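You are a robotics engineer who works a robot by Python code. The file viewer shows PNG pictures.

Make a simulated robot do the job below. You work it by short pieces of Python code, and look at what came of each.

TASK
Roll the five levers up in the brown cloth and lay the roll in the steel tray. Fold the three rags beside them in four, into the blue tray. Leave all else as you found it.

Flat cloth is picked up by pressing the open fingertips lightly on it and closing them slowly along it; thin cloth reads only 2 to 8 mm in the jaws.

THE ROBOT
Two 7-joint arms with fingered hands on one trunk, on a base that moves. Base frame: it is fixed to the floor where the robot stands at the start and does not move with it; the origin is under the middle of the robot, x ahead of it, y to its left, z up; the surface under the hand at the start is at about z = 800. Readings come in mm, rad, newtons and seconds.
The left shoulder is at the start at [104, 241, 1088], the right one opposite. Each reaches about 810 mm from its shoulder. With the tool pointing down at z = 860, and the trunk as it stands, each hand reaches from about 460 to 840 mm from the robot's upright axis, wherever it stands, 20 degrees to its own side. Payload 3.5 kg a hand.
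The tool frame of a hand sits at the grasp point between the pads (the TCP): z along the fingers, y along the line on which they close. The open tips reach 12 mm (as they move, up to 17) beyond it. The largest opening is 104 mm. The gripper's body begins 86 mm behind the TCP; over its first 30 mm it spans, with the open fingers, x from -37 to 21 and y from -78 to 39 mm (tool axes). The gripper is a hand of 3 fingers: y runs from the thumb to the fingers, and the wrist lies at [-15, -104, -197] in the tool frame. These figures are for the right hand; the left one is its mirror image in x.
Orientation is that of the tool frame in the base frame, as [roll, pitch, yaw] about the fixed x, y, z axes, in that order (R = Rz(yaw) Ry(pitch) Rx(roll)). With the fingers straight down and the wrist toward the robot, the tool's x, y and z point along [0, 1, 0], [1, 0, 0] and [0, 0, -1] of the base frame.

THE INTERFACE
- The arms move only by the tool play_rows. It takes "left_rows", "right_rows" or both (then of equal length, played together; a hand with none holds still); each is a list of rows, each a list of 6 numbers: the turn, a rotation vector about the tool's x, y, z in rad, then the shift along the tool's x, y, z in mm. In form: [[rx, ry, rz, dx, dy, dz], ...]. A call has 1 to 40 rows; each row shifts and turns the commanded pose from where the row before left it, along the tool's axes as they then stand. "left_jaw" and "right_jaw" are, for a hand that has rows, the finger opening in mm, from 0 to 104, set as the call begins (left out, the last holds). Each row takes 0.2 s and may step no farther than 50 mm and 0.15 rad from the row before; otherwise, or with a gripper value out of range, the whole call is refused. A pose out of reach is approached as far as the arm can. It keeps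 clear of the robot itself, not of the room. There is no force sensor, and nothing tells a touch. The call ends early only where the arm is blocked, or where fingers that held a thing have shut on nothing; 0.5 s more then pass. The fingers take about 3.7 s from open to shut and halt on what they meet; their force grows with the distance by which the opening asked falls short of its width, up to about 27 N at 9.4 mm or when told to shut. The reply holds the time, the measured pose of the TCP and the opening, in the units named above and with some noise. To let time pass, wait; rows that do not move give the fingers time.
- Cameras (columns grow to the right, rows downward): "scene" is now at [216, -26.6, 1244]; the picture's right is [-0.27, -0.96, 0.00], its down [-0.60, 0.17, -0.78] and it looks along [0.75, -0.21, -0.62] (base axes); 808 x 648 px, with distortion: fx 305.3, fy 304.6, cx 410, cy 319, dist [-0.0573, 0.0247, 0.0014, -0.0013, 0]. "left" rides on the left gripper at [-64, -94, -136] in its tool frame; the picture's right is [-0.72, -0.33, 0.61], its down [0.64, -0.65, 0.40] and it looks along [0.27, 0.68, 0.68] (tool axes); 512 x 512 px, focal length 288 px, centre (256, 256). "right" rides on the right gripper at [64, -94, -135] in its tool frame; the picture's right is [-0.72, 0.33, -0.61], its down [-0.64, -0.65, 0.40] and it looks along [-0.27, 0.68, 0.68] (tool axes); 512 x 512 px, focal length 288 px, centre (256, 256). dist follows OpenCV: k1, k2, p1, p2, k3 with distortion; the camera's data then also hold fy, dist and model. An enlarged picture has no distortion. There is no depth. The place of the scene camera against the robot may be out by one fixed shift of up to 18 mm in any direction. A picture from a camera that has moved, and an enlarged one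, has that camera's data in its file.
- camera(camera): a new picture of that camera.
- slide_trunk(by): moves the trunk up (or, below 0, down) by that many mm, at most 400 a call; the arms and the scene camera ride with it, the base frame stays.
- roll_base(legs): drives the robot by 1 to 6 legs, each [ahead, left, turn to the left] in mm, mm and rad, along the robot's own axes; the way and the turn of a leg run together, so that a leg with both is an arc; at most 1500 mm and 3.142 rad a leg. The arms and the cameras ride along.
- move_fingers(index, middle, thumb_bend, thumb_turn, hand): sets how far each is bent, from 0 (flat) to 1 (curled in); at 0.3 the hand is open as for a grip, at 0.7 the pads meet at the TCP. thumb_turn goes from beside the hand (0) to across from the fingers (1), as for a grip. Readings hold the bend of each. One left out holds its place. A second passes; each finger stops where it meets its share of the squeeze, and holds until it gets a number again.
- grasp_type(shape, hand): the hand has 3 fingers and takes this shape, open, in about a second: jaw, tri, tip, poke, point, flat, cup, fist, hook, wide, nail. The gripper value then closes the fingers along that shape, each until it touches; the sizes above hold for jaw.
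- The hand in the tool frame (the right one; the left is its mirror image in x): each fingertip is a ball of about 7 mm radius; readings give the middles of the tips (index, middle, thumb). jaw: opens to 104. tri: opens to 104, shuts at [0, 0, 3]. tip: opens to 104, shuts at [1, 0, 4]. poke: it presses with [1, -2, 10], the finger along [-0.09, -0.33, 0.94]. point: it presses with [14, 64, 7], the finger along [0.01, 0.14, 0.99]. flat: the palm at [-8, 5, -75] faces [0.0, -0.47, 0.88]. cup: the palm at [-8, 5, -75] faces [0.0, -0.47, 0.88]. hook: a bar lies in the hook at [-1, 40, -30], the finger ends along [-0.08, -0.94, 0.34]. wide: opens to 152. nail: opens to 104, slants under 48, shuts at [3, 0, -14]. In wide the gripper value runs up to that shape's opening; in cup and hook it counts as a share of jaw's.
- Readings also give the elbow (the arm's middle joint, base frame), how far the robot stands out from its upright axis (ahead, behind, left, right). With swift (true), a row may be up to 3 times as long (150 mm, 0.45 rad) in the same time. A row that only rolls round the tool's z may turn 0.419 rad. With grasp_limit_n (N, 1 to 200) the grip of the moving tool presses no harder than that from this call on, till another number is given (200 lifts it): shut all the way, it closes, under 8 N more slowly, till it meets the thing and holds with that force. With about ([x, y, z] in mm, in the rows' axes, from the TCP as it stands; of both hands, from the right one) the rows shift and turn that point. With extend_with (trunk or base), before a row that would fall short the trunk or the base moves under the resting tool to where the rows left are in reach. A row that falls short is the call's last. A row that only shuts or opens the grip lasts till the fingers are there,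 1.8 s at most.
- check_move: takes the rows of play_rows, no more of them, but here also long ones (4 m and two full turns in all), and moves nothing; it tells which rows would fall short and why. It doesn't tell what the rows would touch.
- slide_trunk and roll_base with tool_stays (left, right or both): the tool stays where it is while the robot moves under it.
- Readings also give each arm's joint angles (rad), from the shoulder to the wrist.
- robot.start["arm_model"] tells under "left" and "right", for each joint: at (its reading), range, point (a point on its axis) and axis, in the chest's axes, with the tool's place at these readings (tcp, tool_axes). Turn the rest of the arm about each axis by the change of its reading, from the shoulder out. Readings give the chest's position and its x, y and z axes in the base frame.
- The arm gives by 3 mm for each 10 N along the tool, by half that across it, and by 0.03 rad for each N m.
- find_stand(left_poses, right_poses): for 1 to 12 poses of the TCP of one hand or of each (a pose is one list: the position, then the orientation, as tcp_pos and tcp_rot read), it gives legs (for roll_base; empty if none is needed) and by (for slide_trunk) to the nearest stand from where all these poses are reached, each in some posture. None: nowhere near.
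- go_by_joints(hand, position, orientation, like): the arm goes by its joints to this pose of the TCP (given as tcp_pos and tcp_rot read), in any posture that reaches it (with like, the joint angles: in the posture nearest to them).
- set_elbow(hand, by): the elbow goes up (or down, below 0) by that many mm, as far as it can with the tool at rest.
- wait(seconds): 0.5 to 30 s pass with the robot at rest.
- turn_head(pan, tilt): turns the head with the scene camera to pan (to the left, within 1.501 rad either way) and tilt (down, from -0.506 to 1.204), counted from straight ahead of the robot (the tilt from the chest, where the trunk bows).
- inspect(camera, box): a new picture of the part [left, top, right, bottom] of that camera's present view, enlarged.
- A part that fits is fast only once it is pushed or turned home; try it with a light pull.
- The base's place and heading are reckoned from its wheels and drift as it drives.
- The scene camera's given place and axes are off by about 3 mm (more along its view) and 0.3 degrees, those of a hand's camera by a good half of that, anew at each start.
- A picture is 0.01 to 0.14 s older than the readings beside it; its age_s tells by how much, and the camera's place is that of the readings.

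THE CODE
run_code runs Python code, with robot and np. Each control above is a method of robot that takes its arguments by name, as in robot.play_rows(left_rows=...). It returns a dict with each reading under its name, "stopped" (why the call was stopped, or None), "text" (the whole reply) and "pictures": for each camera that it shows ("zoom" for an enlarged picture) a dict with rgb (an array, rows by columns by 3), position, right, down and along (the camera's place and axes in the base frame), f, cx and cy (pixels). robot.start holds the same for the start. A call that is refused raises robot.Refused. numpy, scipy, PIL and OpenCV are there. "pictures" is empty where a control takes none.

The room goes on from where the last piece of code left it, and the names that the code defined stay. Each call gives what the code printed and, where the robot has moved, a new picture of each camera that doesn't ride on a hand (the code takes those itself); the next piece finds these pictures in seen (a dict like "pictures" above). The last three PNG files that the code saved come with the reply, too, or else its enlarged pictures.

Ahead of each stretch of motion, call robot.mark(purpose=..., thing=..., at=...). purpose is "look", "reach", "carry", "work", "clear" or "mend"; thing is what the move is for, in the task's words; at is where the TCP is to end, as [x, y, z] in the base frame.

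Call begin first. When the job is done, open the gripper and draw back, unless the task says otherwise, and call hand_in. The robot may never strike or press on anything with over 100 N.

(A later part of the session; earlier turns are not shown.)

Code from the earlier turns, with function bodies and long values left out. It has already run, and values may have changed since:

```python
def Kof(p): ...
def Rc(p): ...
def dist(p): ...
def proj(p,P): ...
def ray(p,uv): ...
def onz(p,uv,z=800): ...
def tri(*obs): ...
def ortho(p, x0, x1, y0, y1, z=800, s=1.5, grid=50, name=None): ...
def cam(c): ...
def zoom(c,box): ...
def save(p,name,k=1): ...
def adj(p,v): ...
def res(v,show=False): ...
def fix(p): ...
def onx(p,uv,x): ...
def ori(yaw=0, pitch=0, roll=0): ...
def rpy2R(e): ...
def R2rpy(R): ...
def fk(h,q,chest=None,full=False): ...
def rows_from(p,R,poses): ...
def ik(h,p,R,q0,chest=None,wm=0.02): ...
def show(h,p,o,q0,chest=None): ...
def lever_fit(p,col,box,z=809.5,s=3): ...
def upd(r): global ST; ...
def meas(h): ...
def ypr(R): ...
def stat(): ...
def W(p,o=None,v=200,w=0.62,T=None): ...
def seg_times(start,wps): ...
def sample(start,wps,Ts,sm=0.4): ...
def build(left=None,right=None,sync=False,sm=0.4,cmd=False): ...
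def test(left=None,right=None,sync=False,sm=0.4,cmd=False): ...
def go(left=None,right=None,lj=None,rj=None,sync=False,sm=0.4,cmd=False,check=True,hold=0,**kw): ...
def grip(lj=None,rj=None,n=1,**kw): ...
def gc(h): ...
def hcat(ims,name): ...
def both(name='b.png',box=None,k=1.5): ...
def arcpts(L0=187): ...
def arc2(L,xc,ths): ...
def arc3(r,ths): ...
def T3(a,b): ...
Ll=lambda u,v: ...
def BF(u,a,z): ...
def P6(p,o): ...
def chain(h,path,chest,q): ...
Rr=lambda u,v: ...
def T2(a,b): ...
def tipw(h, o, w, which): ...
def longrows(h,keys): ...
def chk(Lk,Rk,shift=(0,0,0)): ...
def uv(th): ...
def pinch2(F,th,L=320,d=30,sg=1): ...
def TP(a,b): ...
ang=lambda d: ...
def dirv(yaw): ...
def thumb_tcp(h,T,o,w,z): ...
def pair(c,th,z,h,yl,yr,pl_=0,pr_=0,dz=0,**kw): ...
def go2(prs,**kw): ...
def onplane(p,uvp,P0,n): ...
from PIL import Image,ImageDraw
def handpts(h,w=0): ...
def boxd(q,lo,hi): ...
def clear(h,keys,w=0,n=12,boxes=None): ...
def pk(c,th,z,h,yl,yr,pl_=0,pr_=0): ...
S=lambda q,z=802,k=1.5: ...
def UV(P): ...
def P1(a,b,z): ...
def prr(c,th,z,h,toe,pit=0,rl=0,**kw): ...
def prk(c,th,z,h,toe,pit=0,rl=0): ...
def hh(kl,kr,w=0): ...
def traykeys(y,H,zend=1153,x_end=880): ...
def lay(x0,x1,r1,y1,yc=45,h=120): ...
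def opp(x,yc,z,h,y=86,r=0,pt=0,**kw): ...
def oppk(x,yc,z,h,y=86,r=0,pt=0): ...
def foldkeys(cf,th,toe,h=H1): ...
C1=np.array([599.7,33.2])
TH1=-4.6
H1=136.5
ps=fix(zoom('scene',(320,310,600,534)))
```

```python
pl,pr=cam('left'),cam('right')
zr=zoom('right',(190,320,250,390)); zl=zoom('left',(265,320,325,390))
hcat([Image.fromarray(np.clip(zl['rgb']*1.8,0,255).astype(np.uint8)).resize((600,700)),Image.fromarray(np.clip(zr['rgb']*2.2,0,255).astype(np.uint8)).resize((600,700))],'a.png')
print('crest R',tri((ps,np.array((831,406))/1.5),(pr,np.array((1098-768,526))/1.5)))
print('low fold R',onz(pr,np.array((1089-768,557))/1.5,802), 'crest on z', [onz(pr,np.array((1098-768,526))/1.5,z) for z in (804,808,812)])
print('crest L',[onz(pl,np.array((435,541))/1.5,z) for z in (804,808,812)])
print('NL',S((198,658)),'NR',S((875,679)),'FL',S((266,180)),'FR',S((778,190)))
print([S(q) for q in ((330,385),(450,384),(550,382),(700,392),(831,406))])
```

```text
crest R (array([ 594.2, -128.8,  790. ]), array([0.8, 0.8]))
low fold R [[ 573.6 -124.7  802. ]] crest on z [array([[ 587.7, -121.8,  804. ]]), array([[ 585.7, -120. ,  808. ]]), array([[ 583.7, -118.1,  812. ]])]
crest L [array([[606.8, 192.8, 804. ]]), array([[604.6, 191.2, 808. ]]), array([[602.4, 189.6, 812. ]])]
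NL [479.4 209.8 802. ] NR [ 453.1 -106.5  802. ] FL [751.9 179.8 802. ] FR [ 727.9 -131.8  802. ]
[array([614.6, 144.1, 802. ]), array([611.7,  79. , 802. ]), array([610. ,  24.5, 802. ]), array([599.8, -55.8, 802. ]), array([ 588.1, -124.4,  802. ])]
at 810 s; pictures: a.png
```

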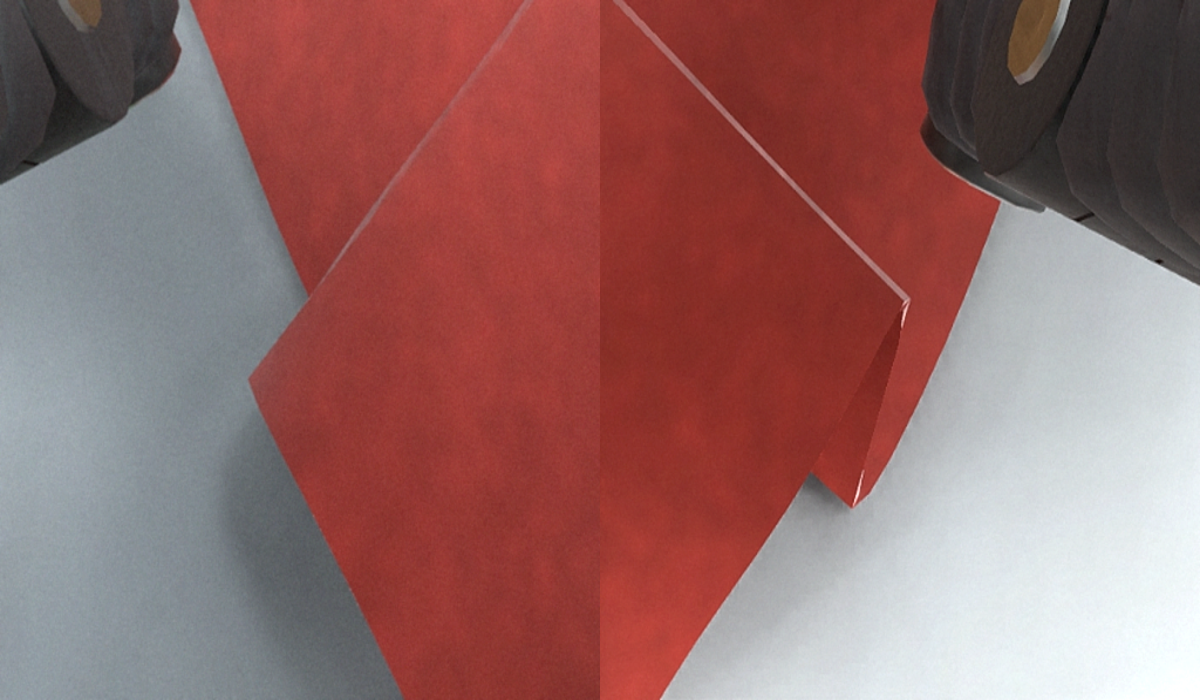

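```python
C1=np.array([597.5,33.2])
robot.mark(purpose='mend',thing='red rag',at=[608,169,809])
go2([prr(C1,TH1,822,H1,3,0,T=0.9),prr(C1,TH1,809.5,H1,3,0,v=25)],lj=30,rj=30)
go2([prr(C1,TH1,809.5,H1,3,0,T=1.2)],lj=63,rj=67,cmd=True)
both('a.png')
ps=fix(zoom('scene',(320,310,600,534))); save(ps,'b.png',1.5)
```

```text
left at [608.5 168.5 812.8] [-7.7  0.   0. ] err [ 0.1 -0.8  3.3] w 29.7 tips [[-5.6, 21.2, 3.8], [10.6, 21.7, 3.9], [0.3, -23.3, 3.1]]
right at [ 587.1 -102.2  813.2] [-1.7 -0.2 -0.1] err [0.5 0.7 3.7] w 29.7 tips [[6.1, 21.9, 4.2], [-10.6, 22.3, 4.2], [-1.3, -22.9, 3.9]]
["left joints allow a turn about the tool's z of: [2.094, -1.047]", "right joints allow a turn about the tool's z of: [2.793, -5.934]"]
left at [609.7 168.4 812.7] [-7.8  0.5  0.1] err [ 1.3 -0.9  3.2] w 63.1 tips [[-6.1, 38.1, 4.2], [11.2, 39.4, 4.3], [-0.6, -39.0, 3.2]]
right at [ 587.6 -101.9  813. ] [-1.6  0.1  0.1] err [1.  1.  3.5] w 58.3 tips [[6.0, 35.9, 4.4], [-11.2, 35.9, 3.6], [0.1, -36.6, 3.2]]
["left joints allow a turn about the tool's z of: [2.094, -1.047]", "right joints allow a turn about the tool's z of: [2.793, -5.934]"]
at 816 s; pictures: scene, a.png, b.png
```

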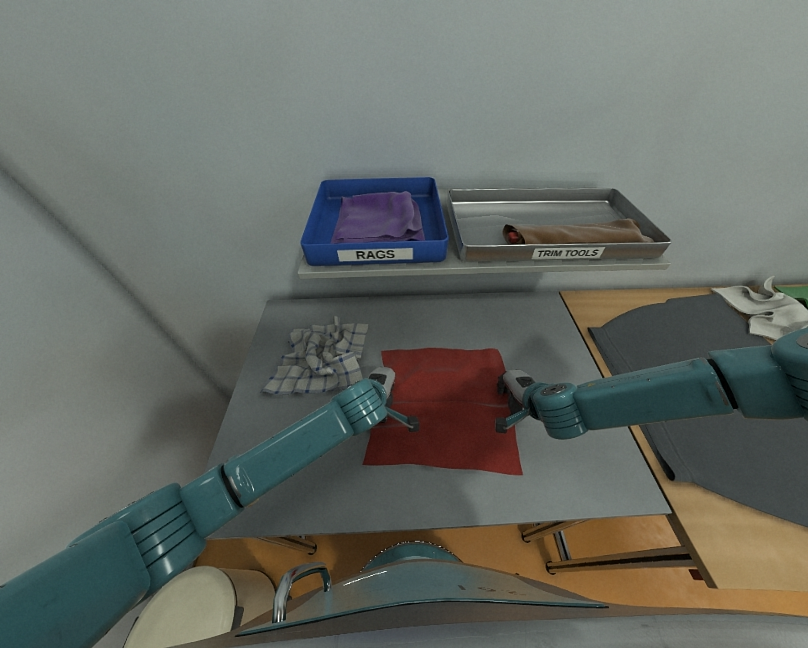

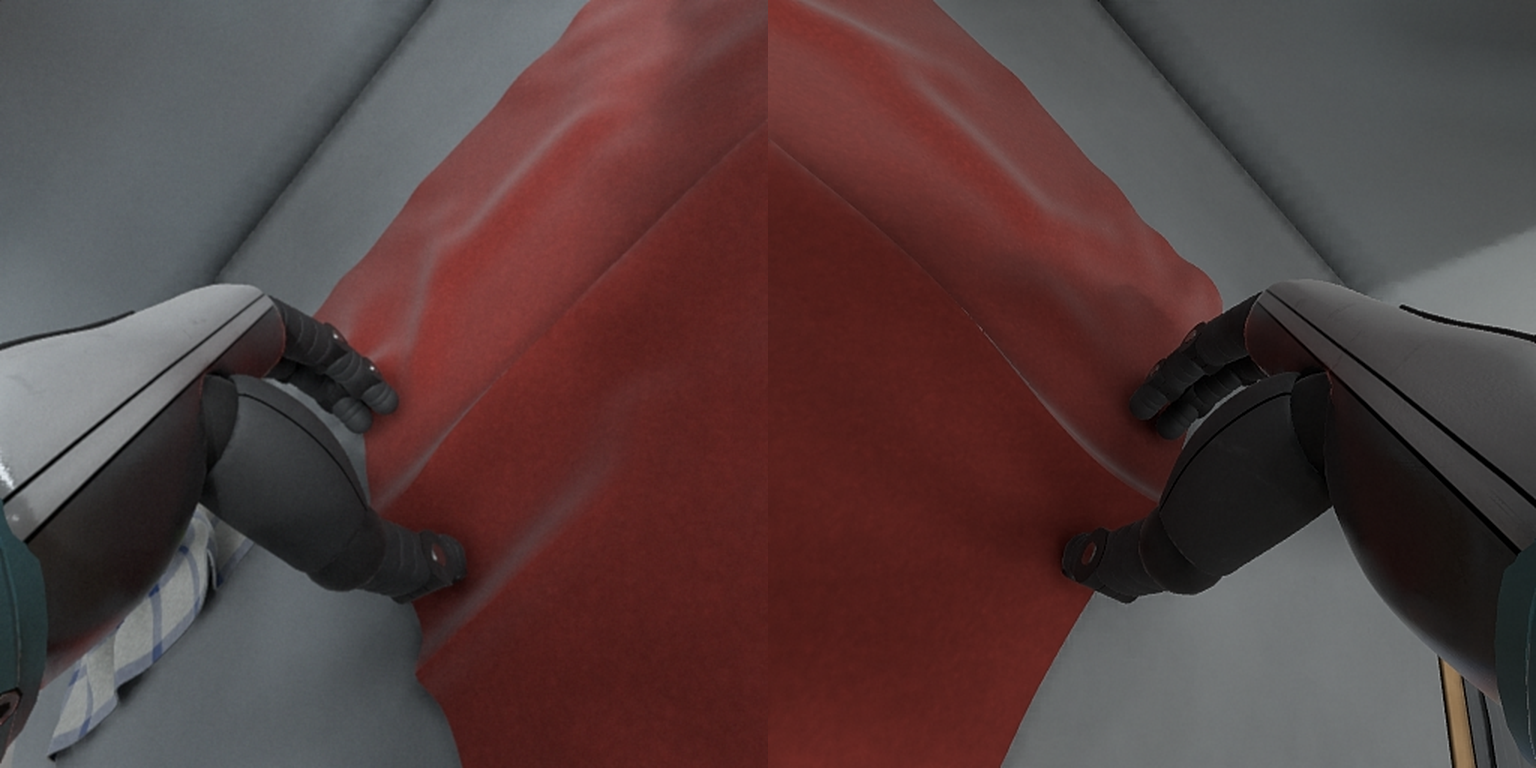

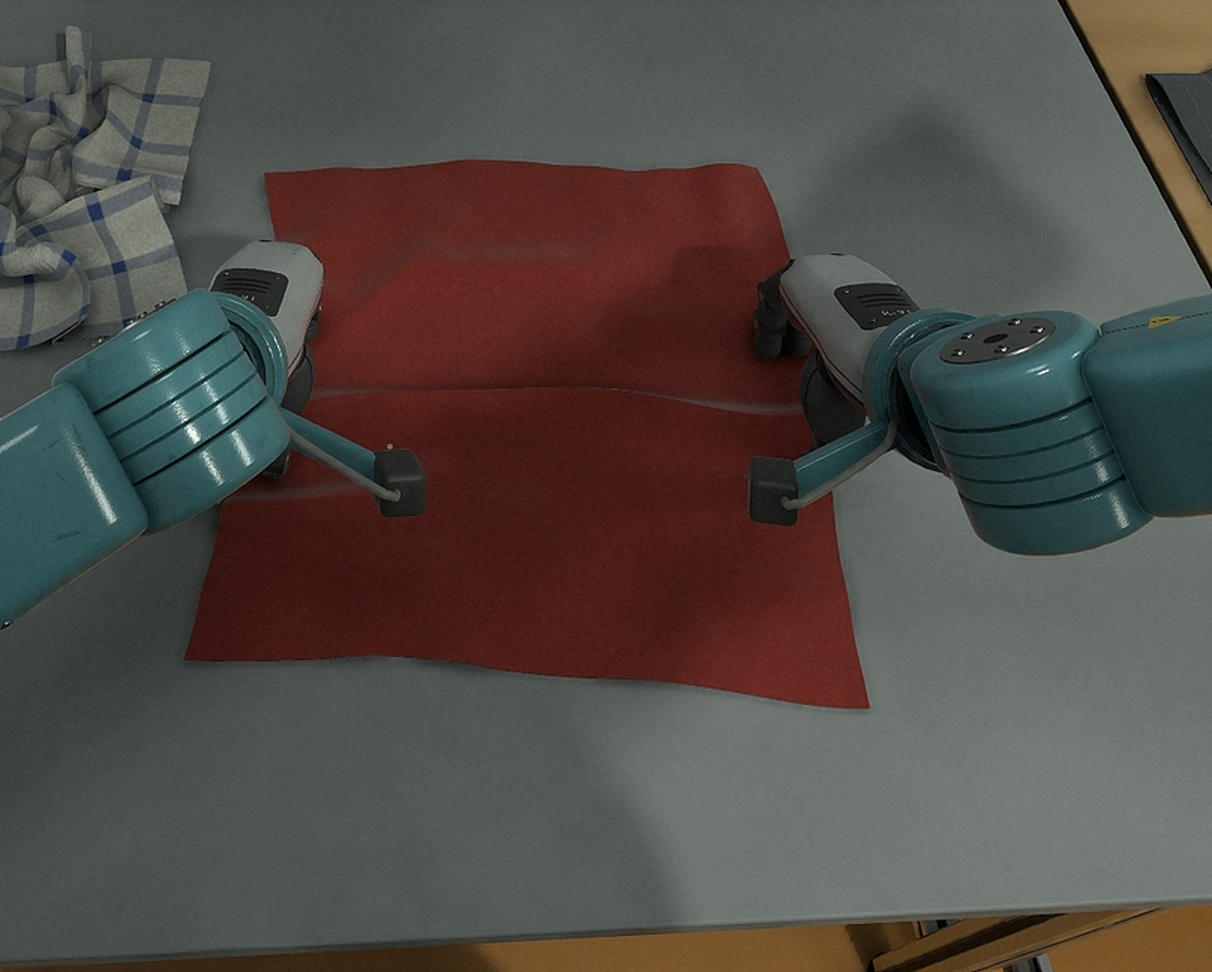

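```python
pl,pr=cam('left'),cam('right')
print('ridge L',onz(pl,np.array((405,485))/1.5,806),'R',onz(pr,np.array((1135-768,485))/1.5,806))
print('NL',S((184,659)),'NR',S((870,707)),'FL',S((265,174)),'FR',S((757,167)))
robot.mark(purpose='reach',thing='red rag',at=[608,169,810])
go2([prr(C1,TH1,809.8,H1,3,0,T=1.0)],lj=36,rj=34,cmd=True)
both('a.png',box=(130,200,370,440))
ps=fix(zoom('scene',(320,310,600,534))); save(ps,'b.png',1.5)
```

```text
ridge L [[607.  172.9 806. ]] R [[ 586.6 -108.4  806. ]]
NL [479.  216.5 802. ] NR [ 441.2 -100.5  802. ] FL [756.4 180.6 802. ] FR [ 745.5 -123.3  802. ]
left at [609.2 168.6 812.8] [-7.7  0.   0. ] err [ 0.8 -0.7  3. ] w 19.1 tips [[-6.5, 15.1, 4.5], [10.9, 16.9, 3.8], [0.0, -13.2, 1.5]]
right at [ 587.8 -102.6  812.5] [-1.7  0.3  0. ] err [1.2 0.3 2.7] w 19.4 tips [[5.4, 14.6, 4.4], [-11.3, 15.6, 2.6], [-0.3, -14.1, 1.4]]
["left joints allow a turn about the tool's z of: [2.094, -1.047]", "right joints allow a turn about the tool's z of: [2.793, -5.934]"]
at 818 s; pictures: scene, a.png, b.png
```

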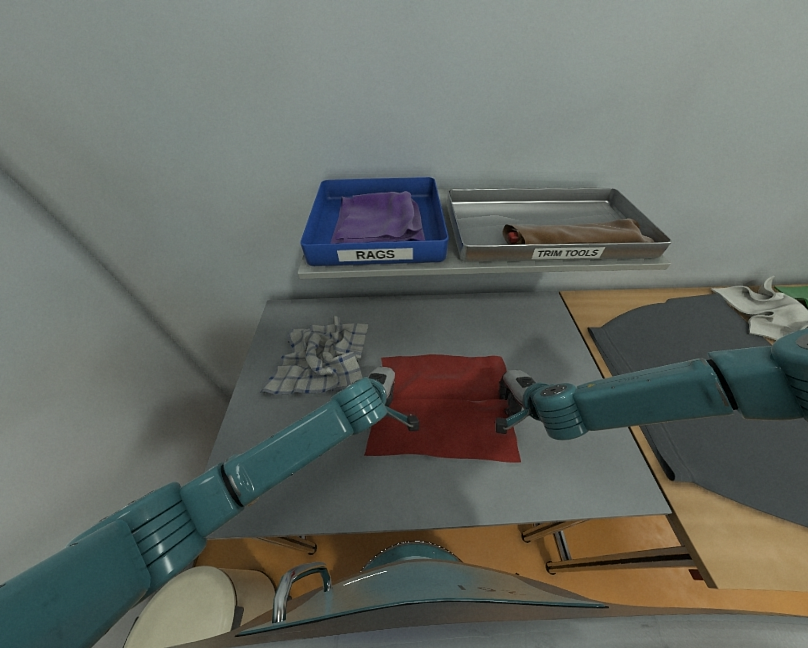

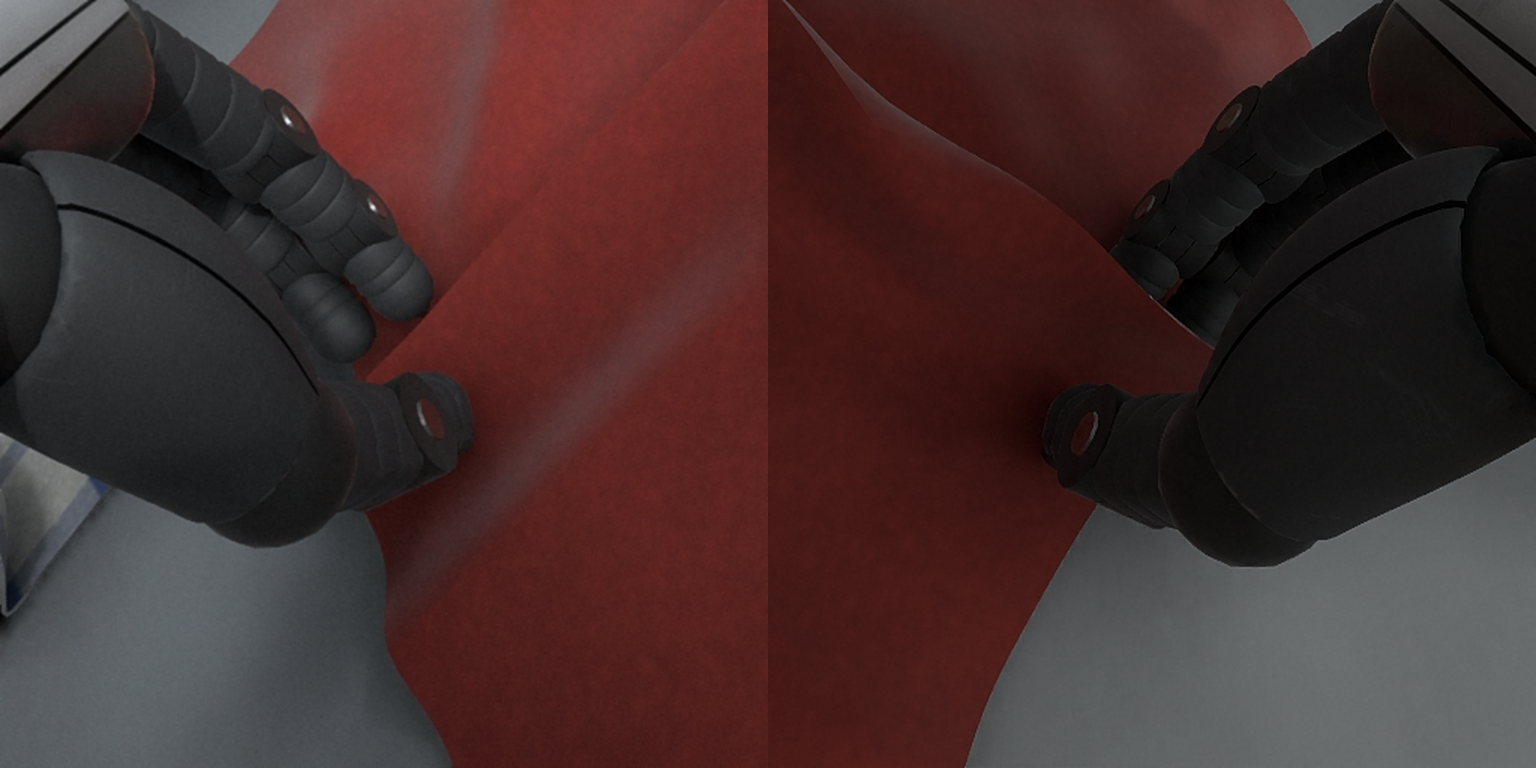

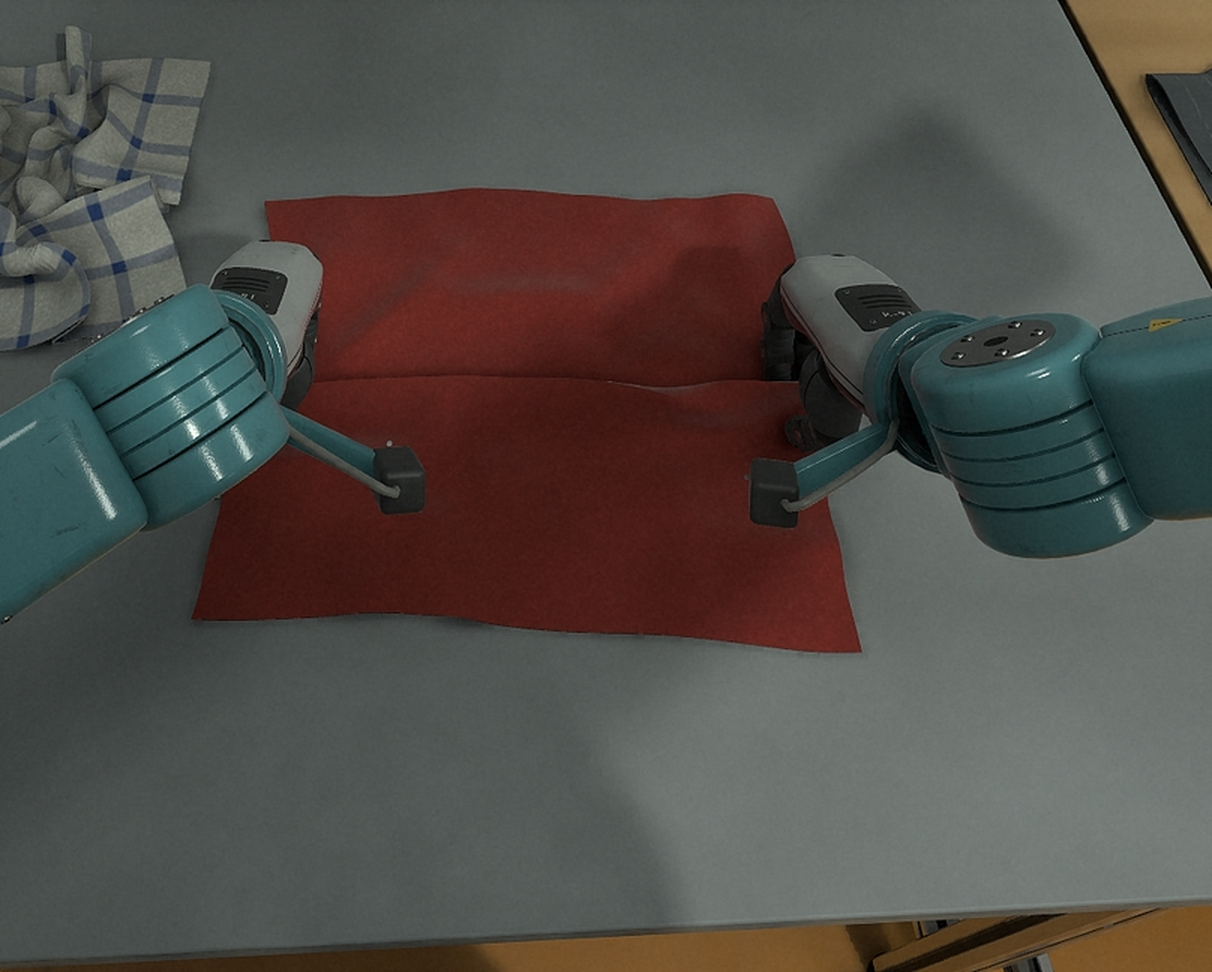

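```python
robot.mark(purpose='mend',thing='red rag',at=[588,-98,865])
go2([prr(C1,TH1,810,H1,3,0,T=1.4)],lj=60,rj=0,cmd=True)
a,b=prr(C1,TH1,810,H1,3,0)
go(left=[W(a['p']+[0,-4,32],(-12,0),v=50)],right=[W(b['p']+[0,5,58],(-2,0),v=60)],sync=True,cmd=True)
both('a.png')
ps=fix(zoom('scene',(320,310,600,534))); save(ps,'b.png',1.5)
```

```text
left at [609.  168.7 812.5] [-7.7  0.   0. ] err [ 0.6 -0.6  2.5] w 31.5 tips [[-5.7, 21.1, 4.4], [11.2, 21.9, 4.2], [0.6, -21.5, 2.2]]
right at [ 586.6 -101.7  812.5] [-1.6  0.2  0.1] err [0.  1.2 2.5] w 7.7 tips [[5.5, 8.7, 2.5], [-11.3, 9.3, 3.6], [1.4, -6.1, 1.0]]
["left joints allow a turn about the tool's z of: [2.094, -1.047]", "right joints allow a turn about the tool's z of: [2.793, -5.934]"]
left at [608.1 165.4 842.4] [-11.8  -0.1   0.2] err [-0.3  0.1  0.4] w 57.4 tips [[-5.7, 36.1, 3.4], [10.7, 37.1, 4.3], [-0.2, -37.2, 2.9]]
right at [586.1 -97.6 867.8] [-2.1  0.1  0. ] err [-0.5  0.3 -0.2] w 6.4 tips [[6.7, 9.3, 3.1], [-11.4, 7.8, 3.1], [1.9, -5.5, 0.6]]
["left joints allow a turn about the tool's z of: [2.094, -1.222]", "right joints allow a turn about the tool's z of: [2.094, -6.109]"]
at 823 s; pictures: scene, a.png, b.png
```

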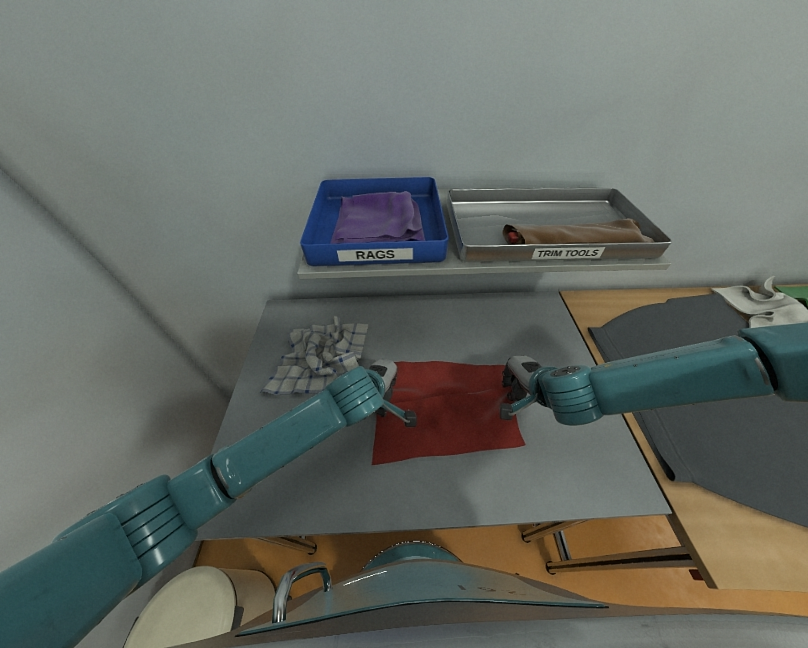

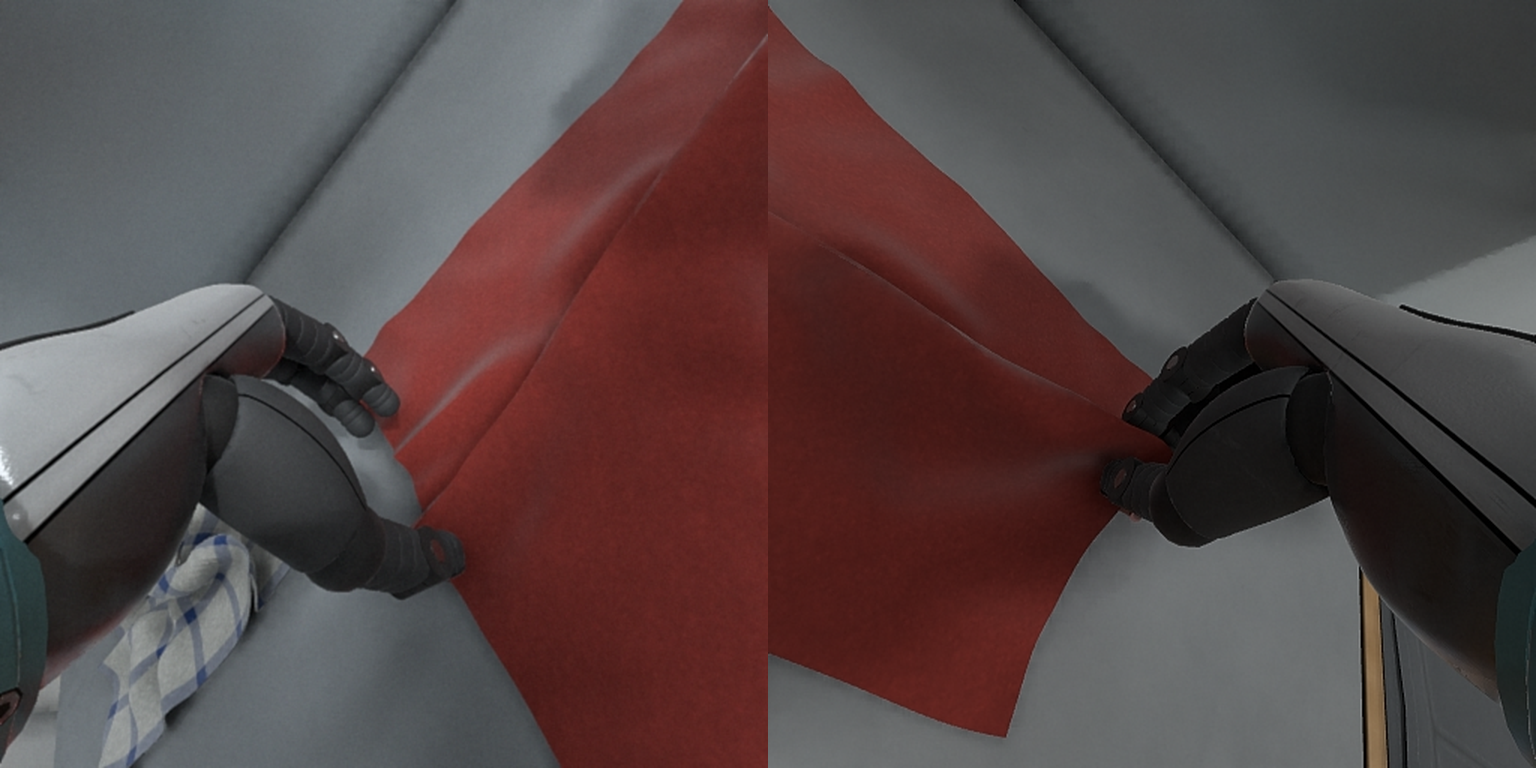

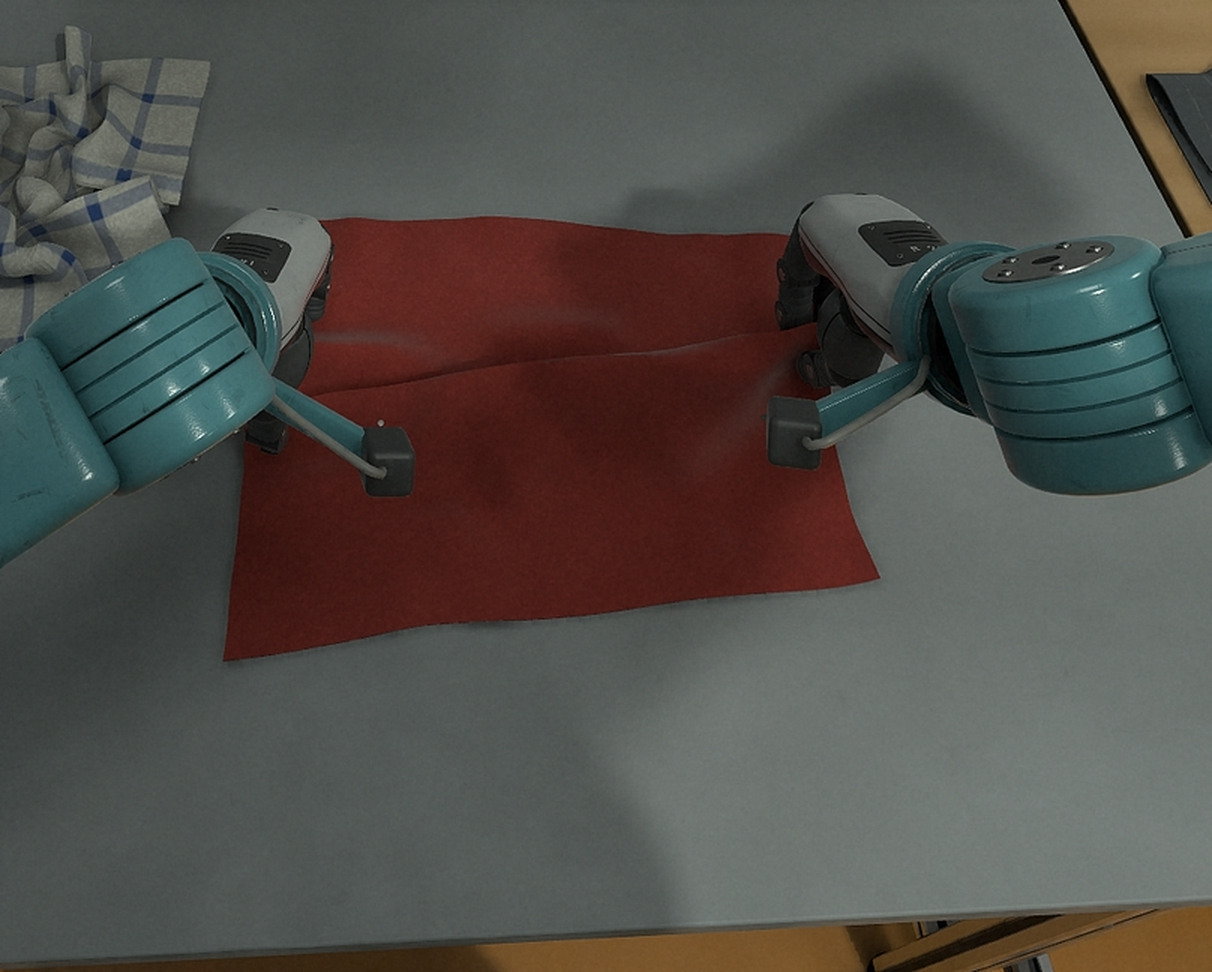

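```python
robot.mark(purpose='mend',thing='red rag',at=[588,-72,940])
go(right=[W((587,-88,905),(-2,0),v=70),W((588,-72,940),(-2,0),v=70)],cmd=True)
both('a.png')
ps=fix(zoom('scene',(320,310,600,534))); save(ps,'b.png',1.5)
```

```text
right at [587.6 -72.1 939.9] [-2.1  0.1  0. ] err [-0.4 -0.1 -0.1] w 3.7 tips [[6.8, 7.7, 4.2], [-11.1, 7.3, 3.1], [0.9, -5.7, 1.0]]
["right joints allow a turn about the tool's z of: [1.745, -0.873]"]
at 826 s; pictures: scene, a.png, b.png
```

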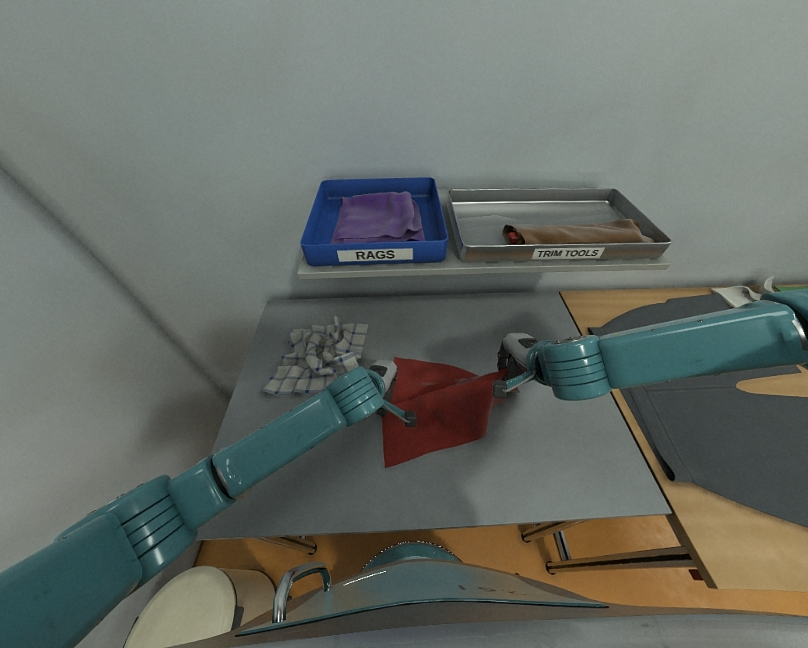

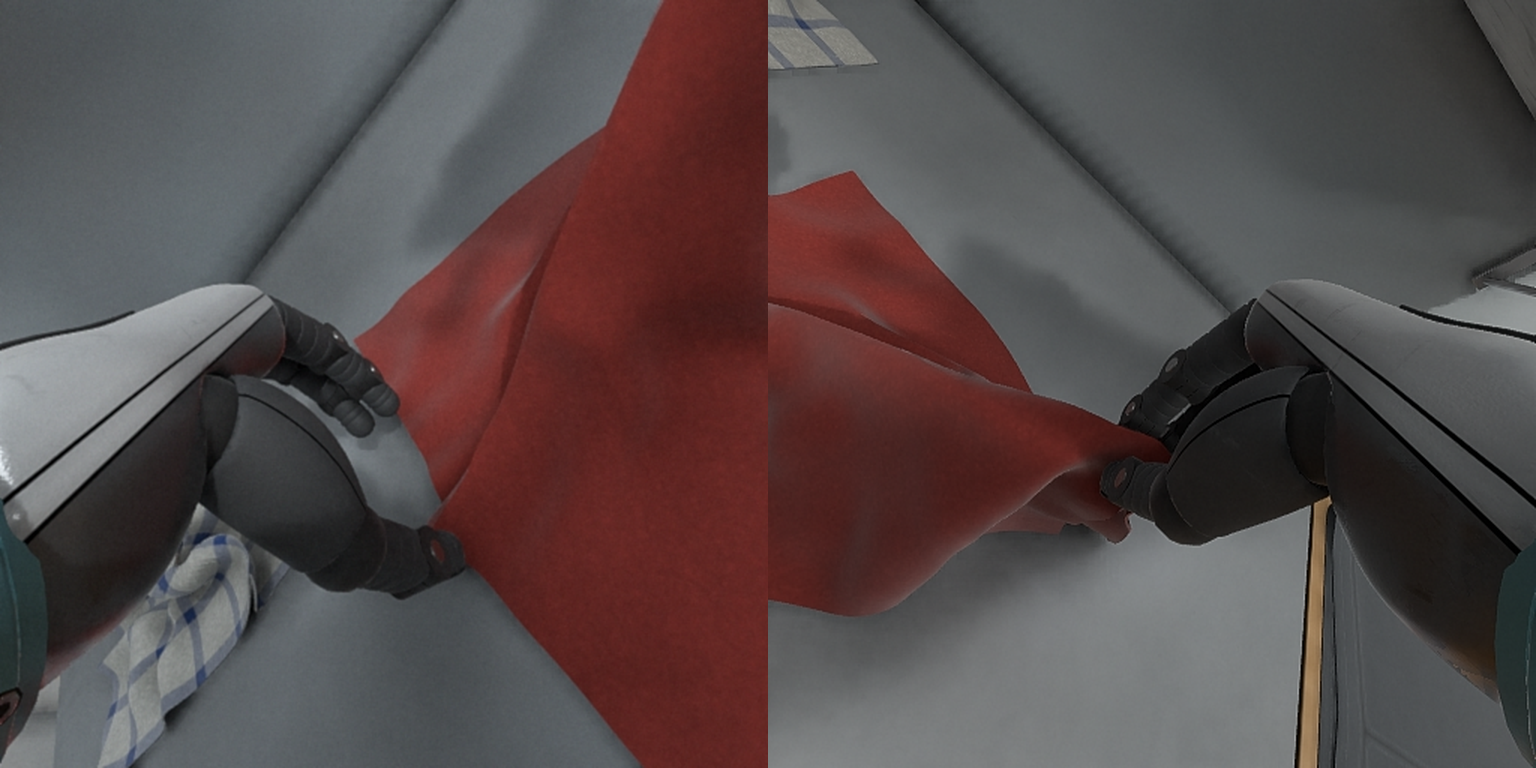

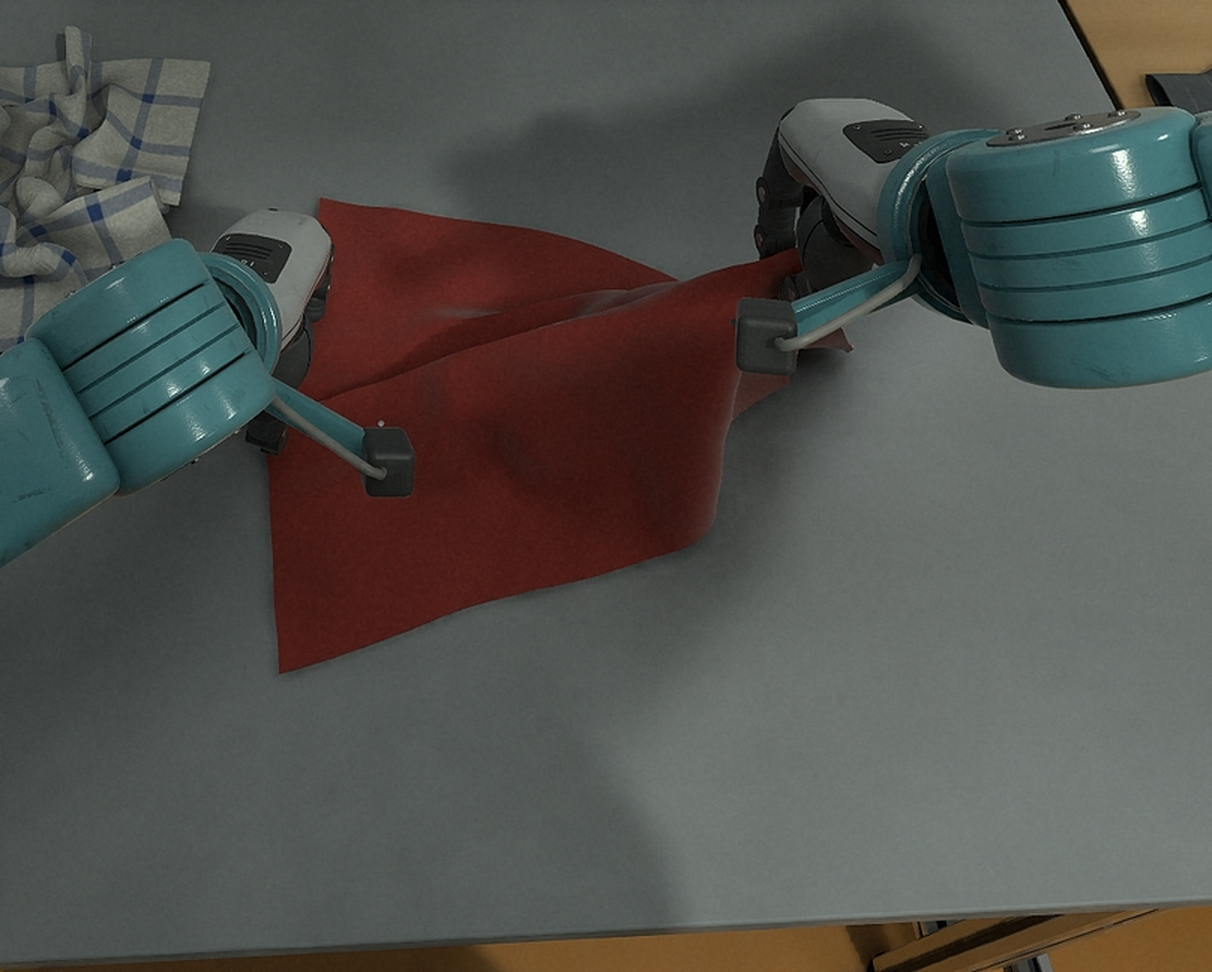

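```python
pl,pr=cam('left'),cam('right')
def ray(p,uv_):
    P=onz(p,uv_,800)[0]; d=P-np.array(p['position']); return np.array(p['position'],float),d/np.linalg.norm(d)
def dense(c,n=300):
    c=np.array(c,float); t=np.r_[0,np.cumsum(np.linalg.norm(np.diff(c,axis=0),axis=1))]; s=np.linspace(0,t[-1],n)
    return np.c_[np.interp(s,t,c[:,0]),np.interp(s,t,c[:,1])]
def curve3(p1,pts,p2,curve):
    D=dense(curve)
    for q in pts:
        best=None
        for z in np.arange(795,960,1.):
            P=onz(p1,q,z)[0]; u=proj(p2,P[None])[0]; e=np.min(np.linalg.norm(D-u,axis=1))
            if best is None or e<best[0]: best=(e,P)
        print(np.round(q*1.5),np.round(best[1],1),round(best[0],2))
cs=np.array([(315,400),(360,387),(400,375),(440,360),(480,347),(530,331),(580,318),(630,304),(680,282)])/1.5
cl=np.array([(430,525),(452,494),(472,460),(490,425),(505,390),(522,340),(540,290),(575,195),(608,125),(640,50),(662,0)])/1.5
curve3(pl,cl[1:-1],ps,cs)
print('NL',S((279,673)),'FL',S((321,199)),onz(pl,np.array((356,342))/1.5,802),'crest end',[onz(pl,np.array((430,525))/1.5,z)[0] for z in (805,812)])
zl=zoom('left',(240,180,420,380)); Image.fromarray(np.clip(zl['rgb']*1.7,0,255).astype(np.uint8)).resize((900,1000)).save('a.png')
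zs=zoom('scene',(380,350,480,430)); Image.fromarray(np.clip(zs['rgb']*1.9,0,255).astype(np.uint8)).resize((1212,972)).save('b.png')
```

```text
Traceback (most recent call last):
  File "code2", line 25, in onz
    d=ray(p,uv); t=(z-p['position'][2])/d[:,2]
  File "code249", line 3, in ray
    P=onz(p,uv_,800)[0]; d=P-np.array(p['position']); return np.array(p['position'],float),d/np.linalg.norm(d)
      ~~~^^^^^^^^^^^
  File "code2", line 25, in onz
    d=ray(p,uv); t=(z-p['position'][2])/d[:,2]
  File "code249", line 3, in ray
    P=onz(p,uv_,800)[0]; d=P-np.array(p['position']); return np.array(p['position'],float),d/np.linalg.norm(d)
      ~~~^^^^^^^^^^^
RecursionError: maximum recursion depth exceeded
at 826 s; pictures: none, as the robot has not moved
```

```python
import linecache
src=''.join(linecache.getlines('code2'))
i=src.index('def ray'); j=src.index('\ndef ',i+5)
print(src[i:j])
alls=[k for k in linecache.cache if k.startswith('code') and 'def ray' in ''.join(linecache.getlines(k))]; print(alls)
exec(src[i:j],globals())
curve3(pl,cl[1:-1],ps,cs)
print('NL',S((279,673)),'FL',S((321,199)),onz(pl,np.array((356,342))/1.5,802),'crest end',[onz(pl,np.array((430,525))/1.5,z)[0] for z in (805,812)])
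zl=zoom('left',(240,180,420,380)); Image.fromarray(np.clip(zl['rgb']*1.7,0,255).astype(np.uint8)).resize((900,1000)).save('a.png')
zs=zoom('scene',(380,350,480,430)); Image.fromarray(np.clip(zs['rgb']*1.9,0,255).astype(np.uint8)).resize((1212,972)).save('b.png')
```

```text
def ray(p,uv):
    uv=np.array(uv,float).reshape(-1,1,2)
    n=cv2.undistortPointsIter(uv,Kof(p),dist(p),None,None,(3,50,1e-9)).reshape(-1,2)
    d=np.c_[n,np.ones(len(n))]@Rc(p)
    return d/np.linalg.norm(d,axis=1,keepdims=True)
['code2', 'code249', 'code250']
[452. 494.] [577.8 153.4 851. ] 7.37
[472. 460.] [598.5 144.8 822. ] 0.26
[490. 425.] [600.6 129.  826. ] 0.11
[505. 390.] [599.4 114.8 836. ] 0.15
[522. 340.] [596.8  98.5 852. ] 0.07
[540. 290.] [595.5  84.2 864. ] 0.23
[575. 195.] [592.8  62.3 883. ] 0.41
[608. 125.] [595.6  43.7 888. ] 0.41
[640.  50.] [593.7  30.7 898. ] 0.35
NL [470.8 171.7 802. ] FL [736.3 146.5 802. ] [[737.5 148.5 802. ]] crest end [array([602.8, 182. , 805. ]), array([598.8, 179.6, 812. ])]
at 826 s; pictures: a.png, b.png
```

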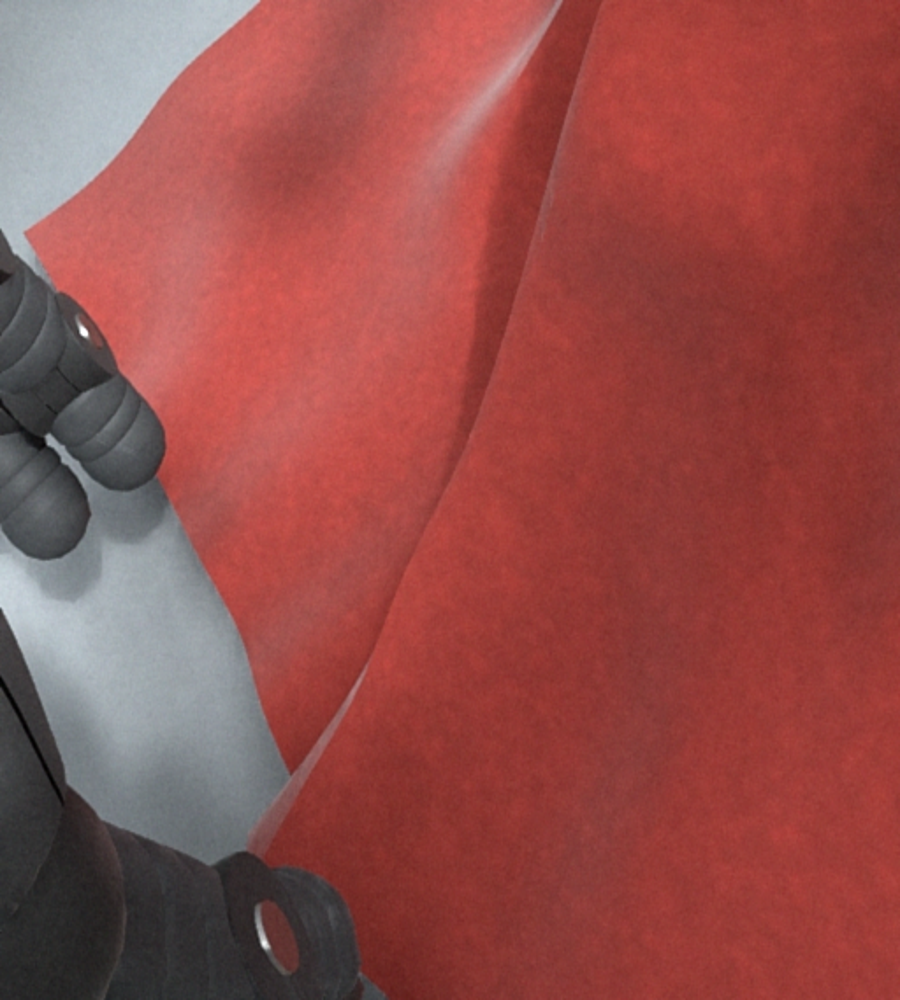

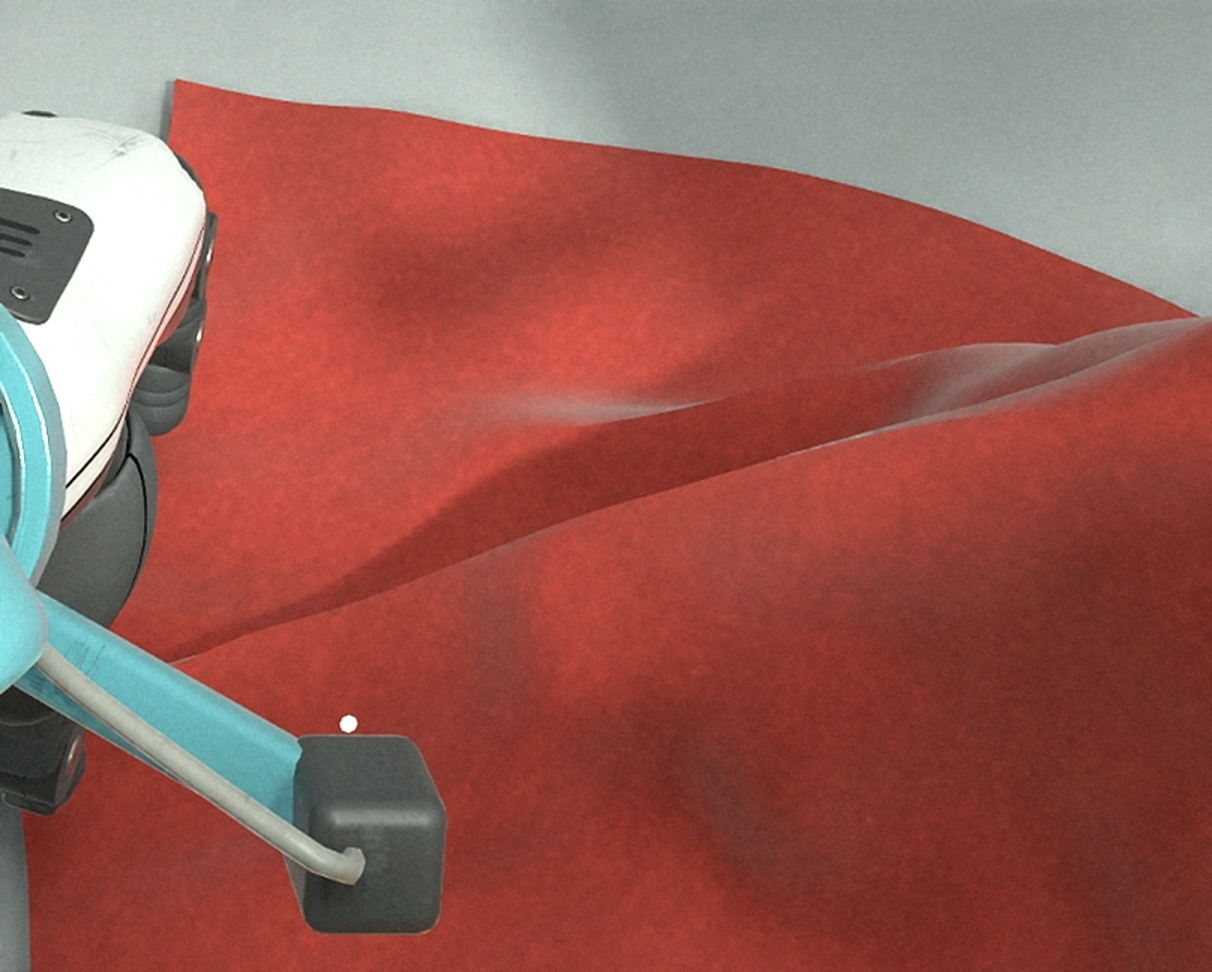

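```python
robot.mark(purpose='reach',thing='red rag',at=[601,143,810])
go(left=[W((602,146,836),(-5,0),v=50),W((601.5,143,809.8),(-5,0),v=35)],lj=52,cmd=True)
go(left=[W((601.5,143,809.8),(-5,0),T=0.8)],lj=32,cmd=True)
both('a.png')
zl=zoom('left',(200,200,400,400)); Image.fromarray(np.clip(zl['rgb']*1.7,0,255).astype(np.uint8)).resize((900,900)).save('c.png')
ps=fix(zoom('scene',(320,310,600,534))); save(ps,'b.png',1.5)
```

```text
left at [602.2 142.6 812.2] [-5.   0.2 -0. ] err [ 0.7 -0.4  2.4] w 51.7 tips [[-6.5, 32.5, 3.8], [10.7, 33.4, 3.1], [0.1, -34.5, 3.1]]
["left joints allow a turn about the tool's z of: [2.094, -0.698]"]
left at [601.9 142.9 812. ] [-5.1  0.1  0. ] err [ 0.4 -0.1  2.2] w 18.5 tips [[-6.1, 13.7, 3.1], [11.0, 13.6, 2.8], [-0.1, -14.8, 2.4]]
["left joints allow a turn about the tool's z of: [2.094, -0.698]"]
at 830 s; pictures: scene, a.png, c.png, b.png
```

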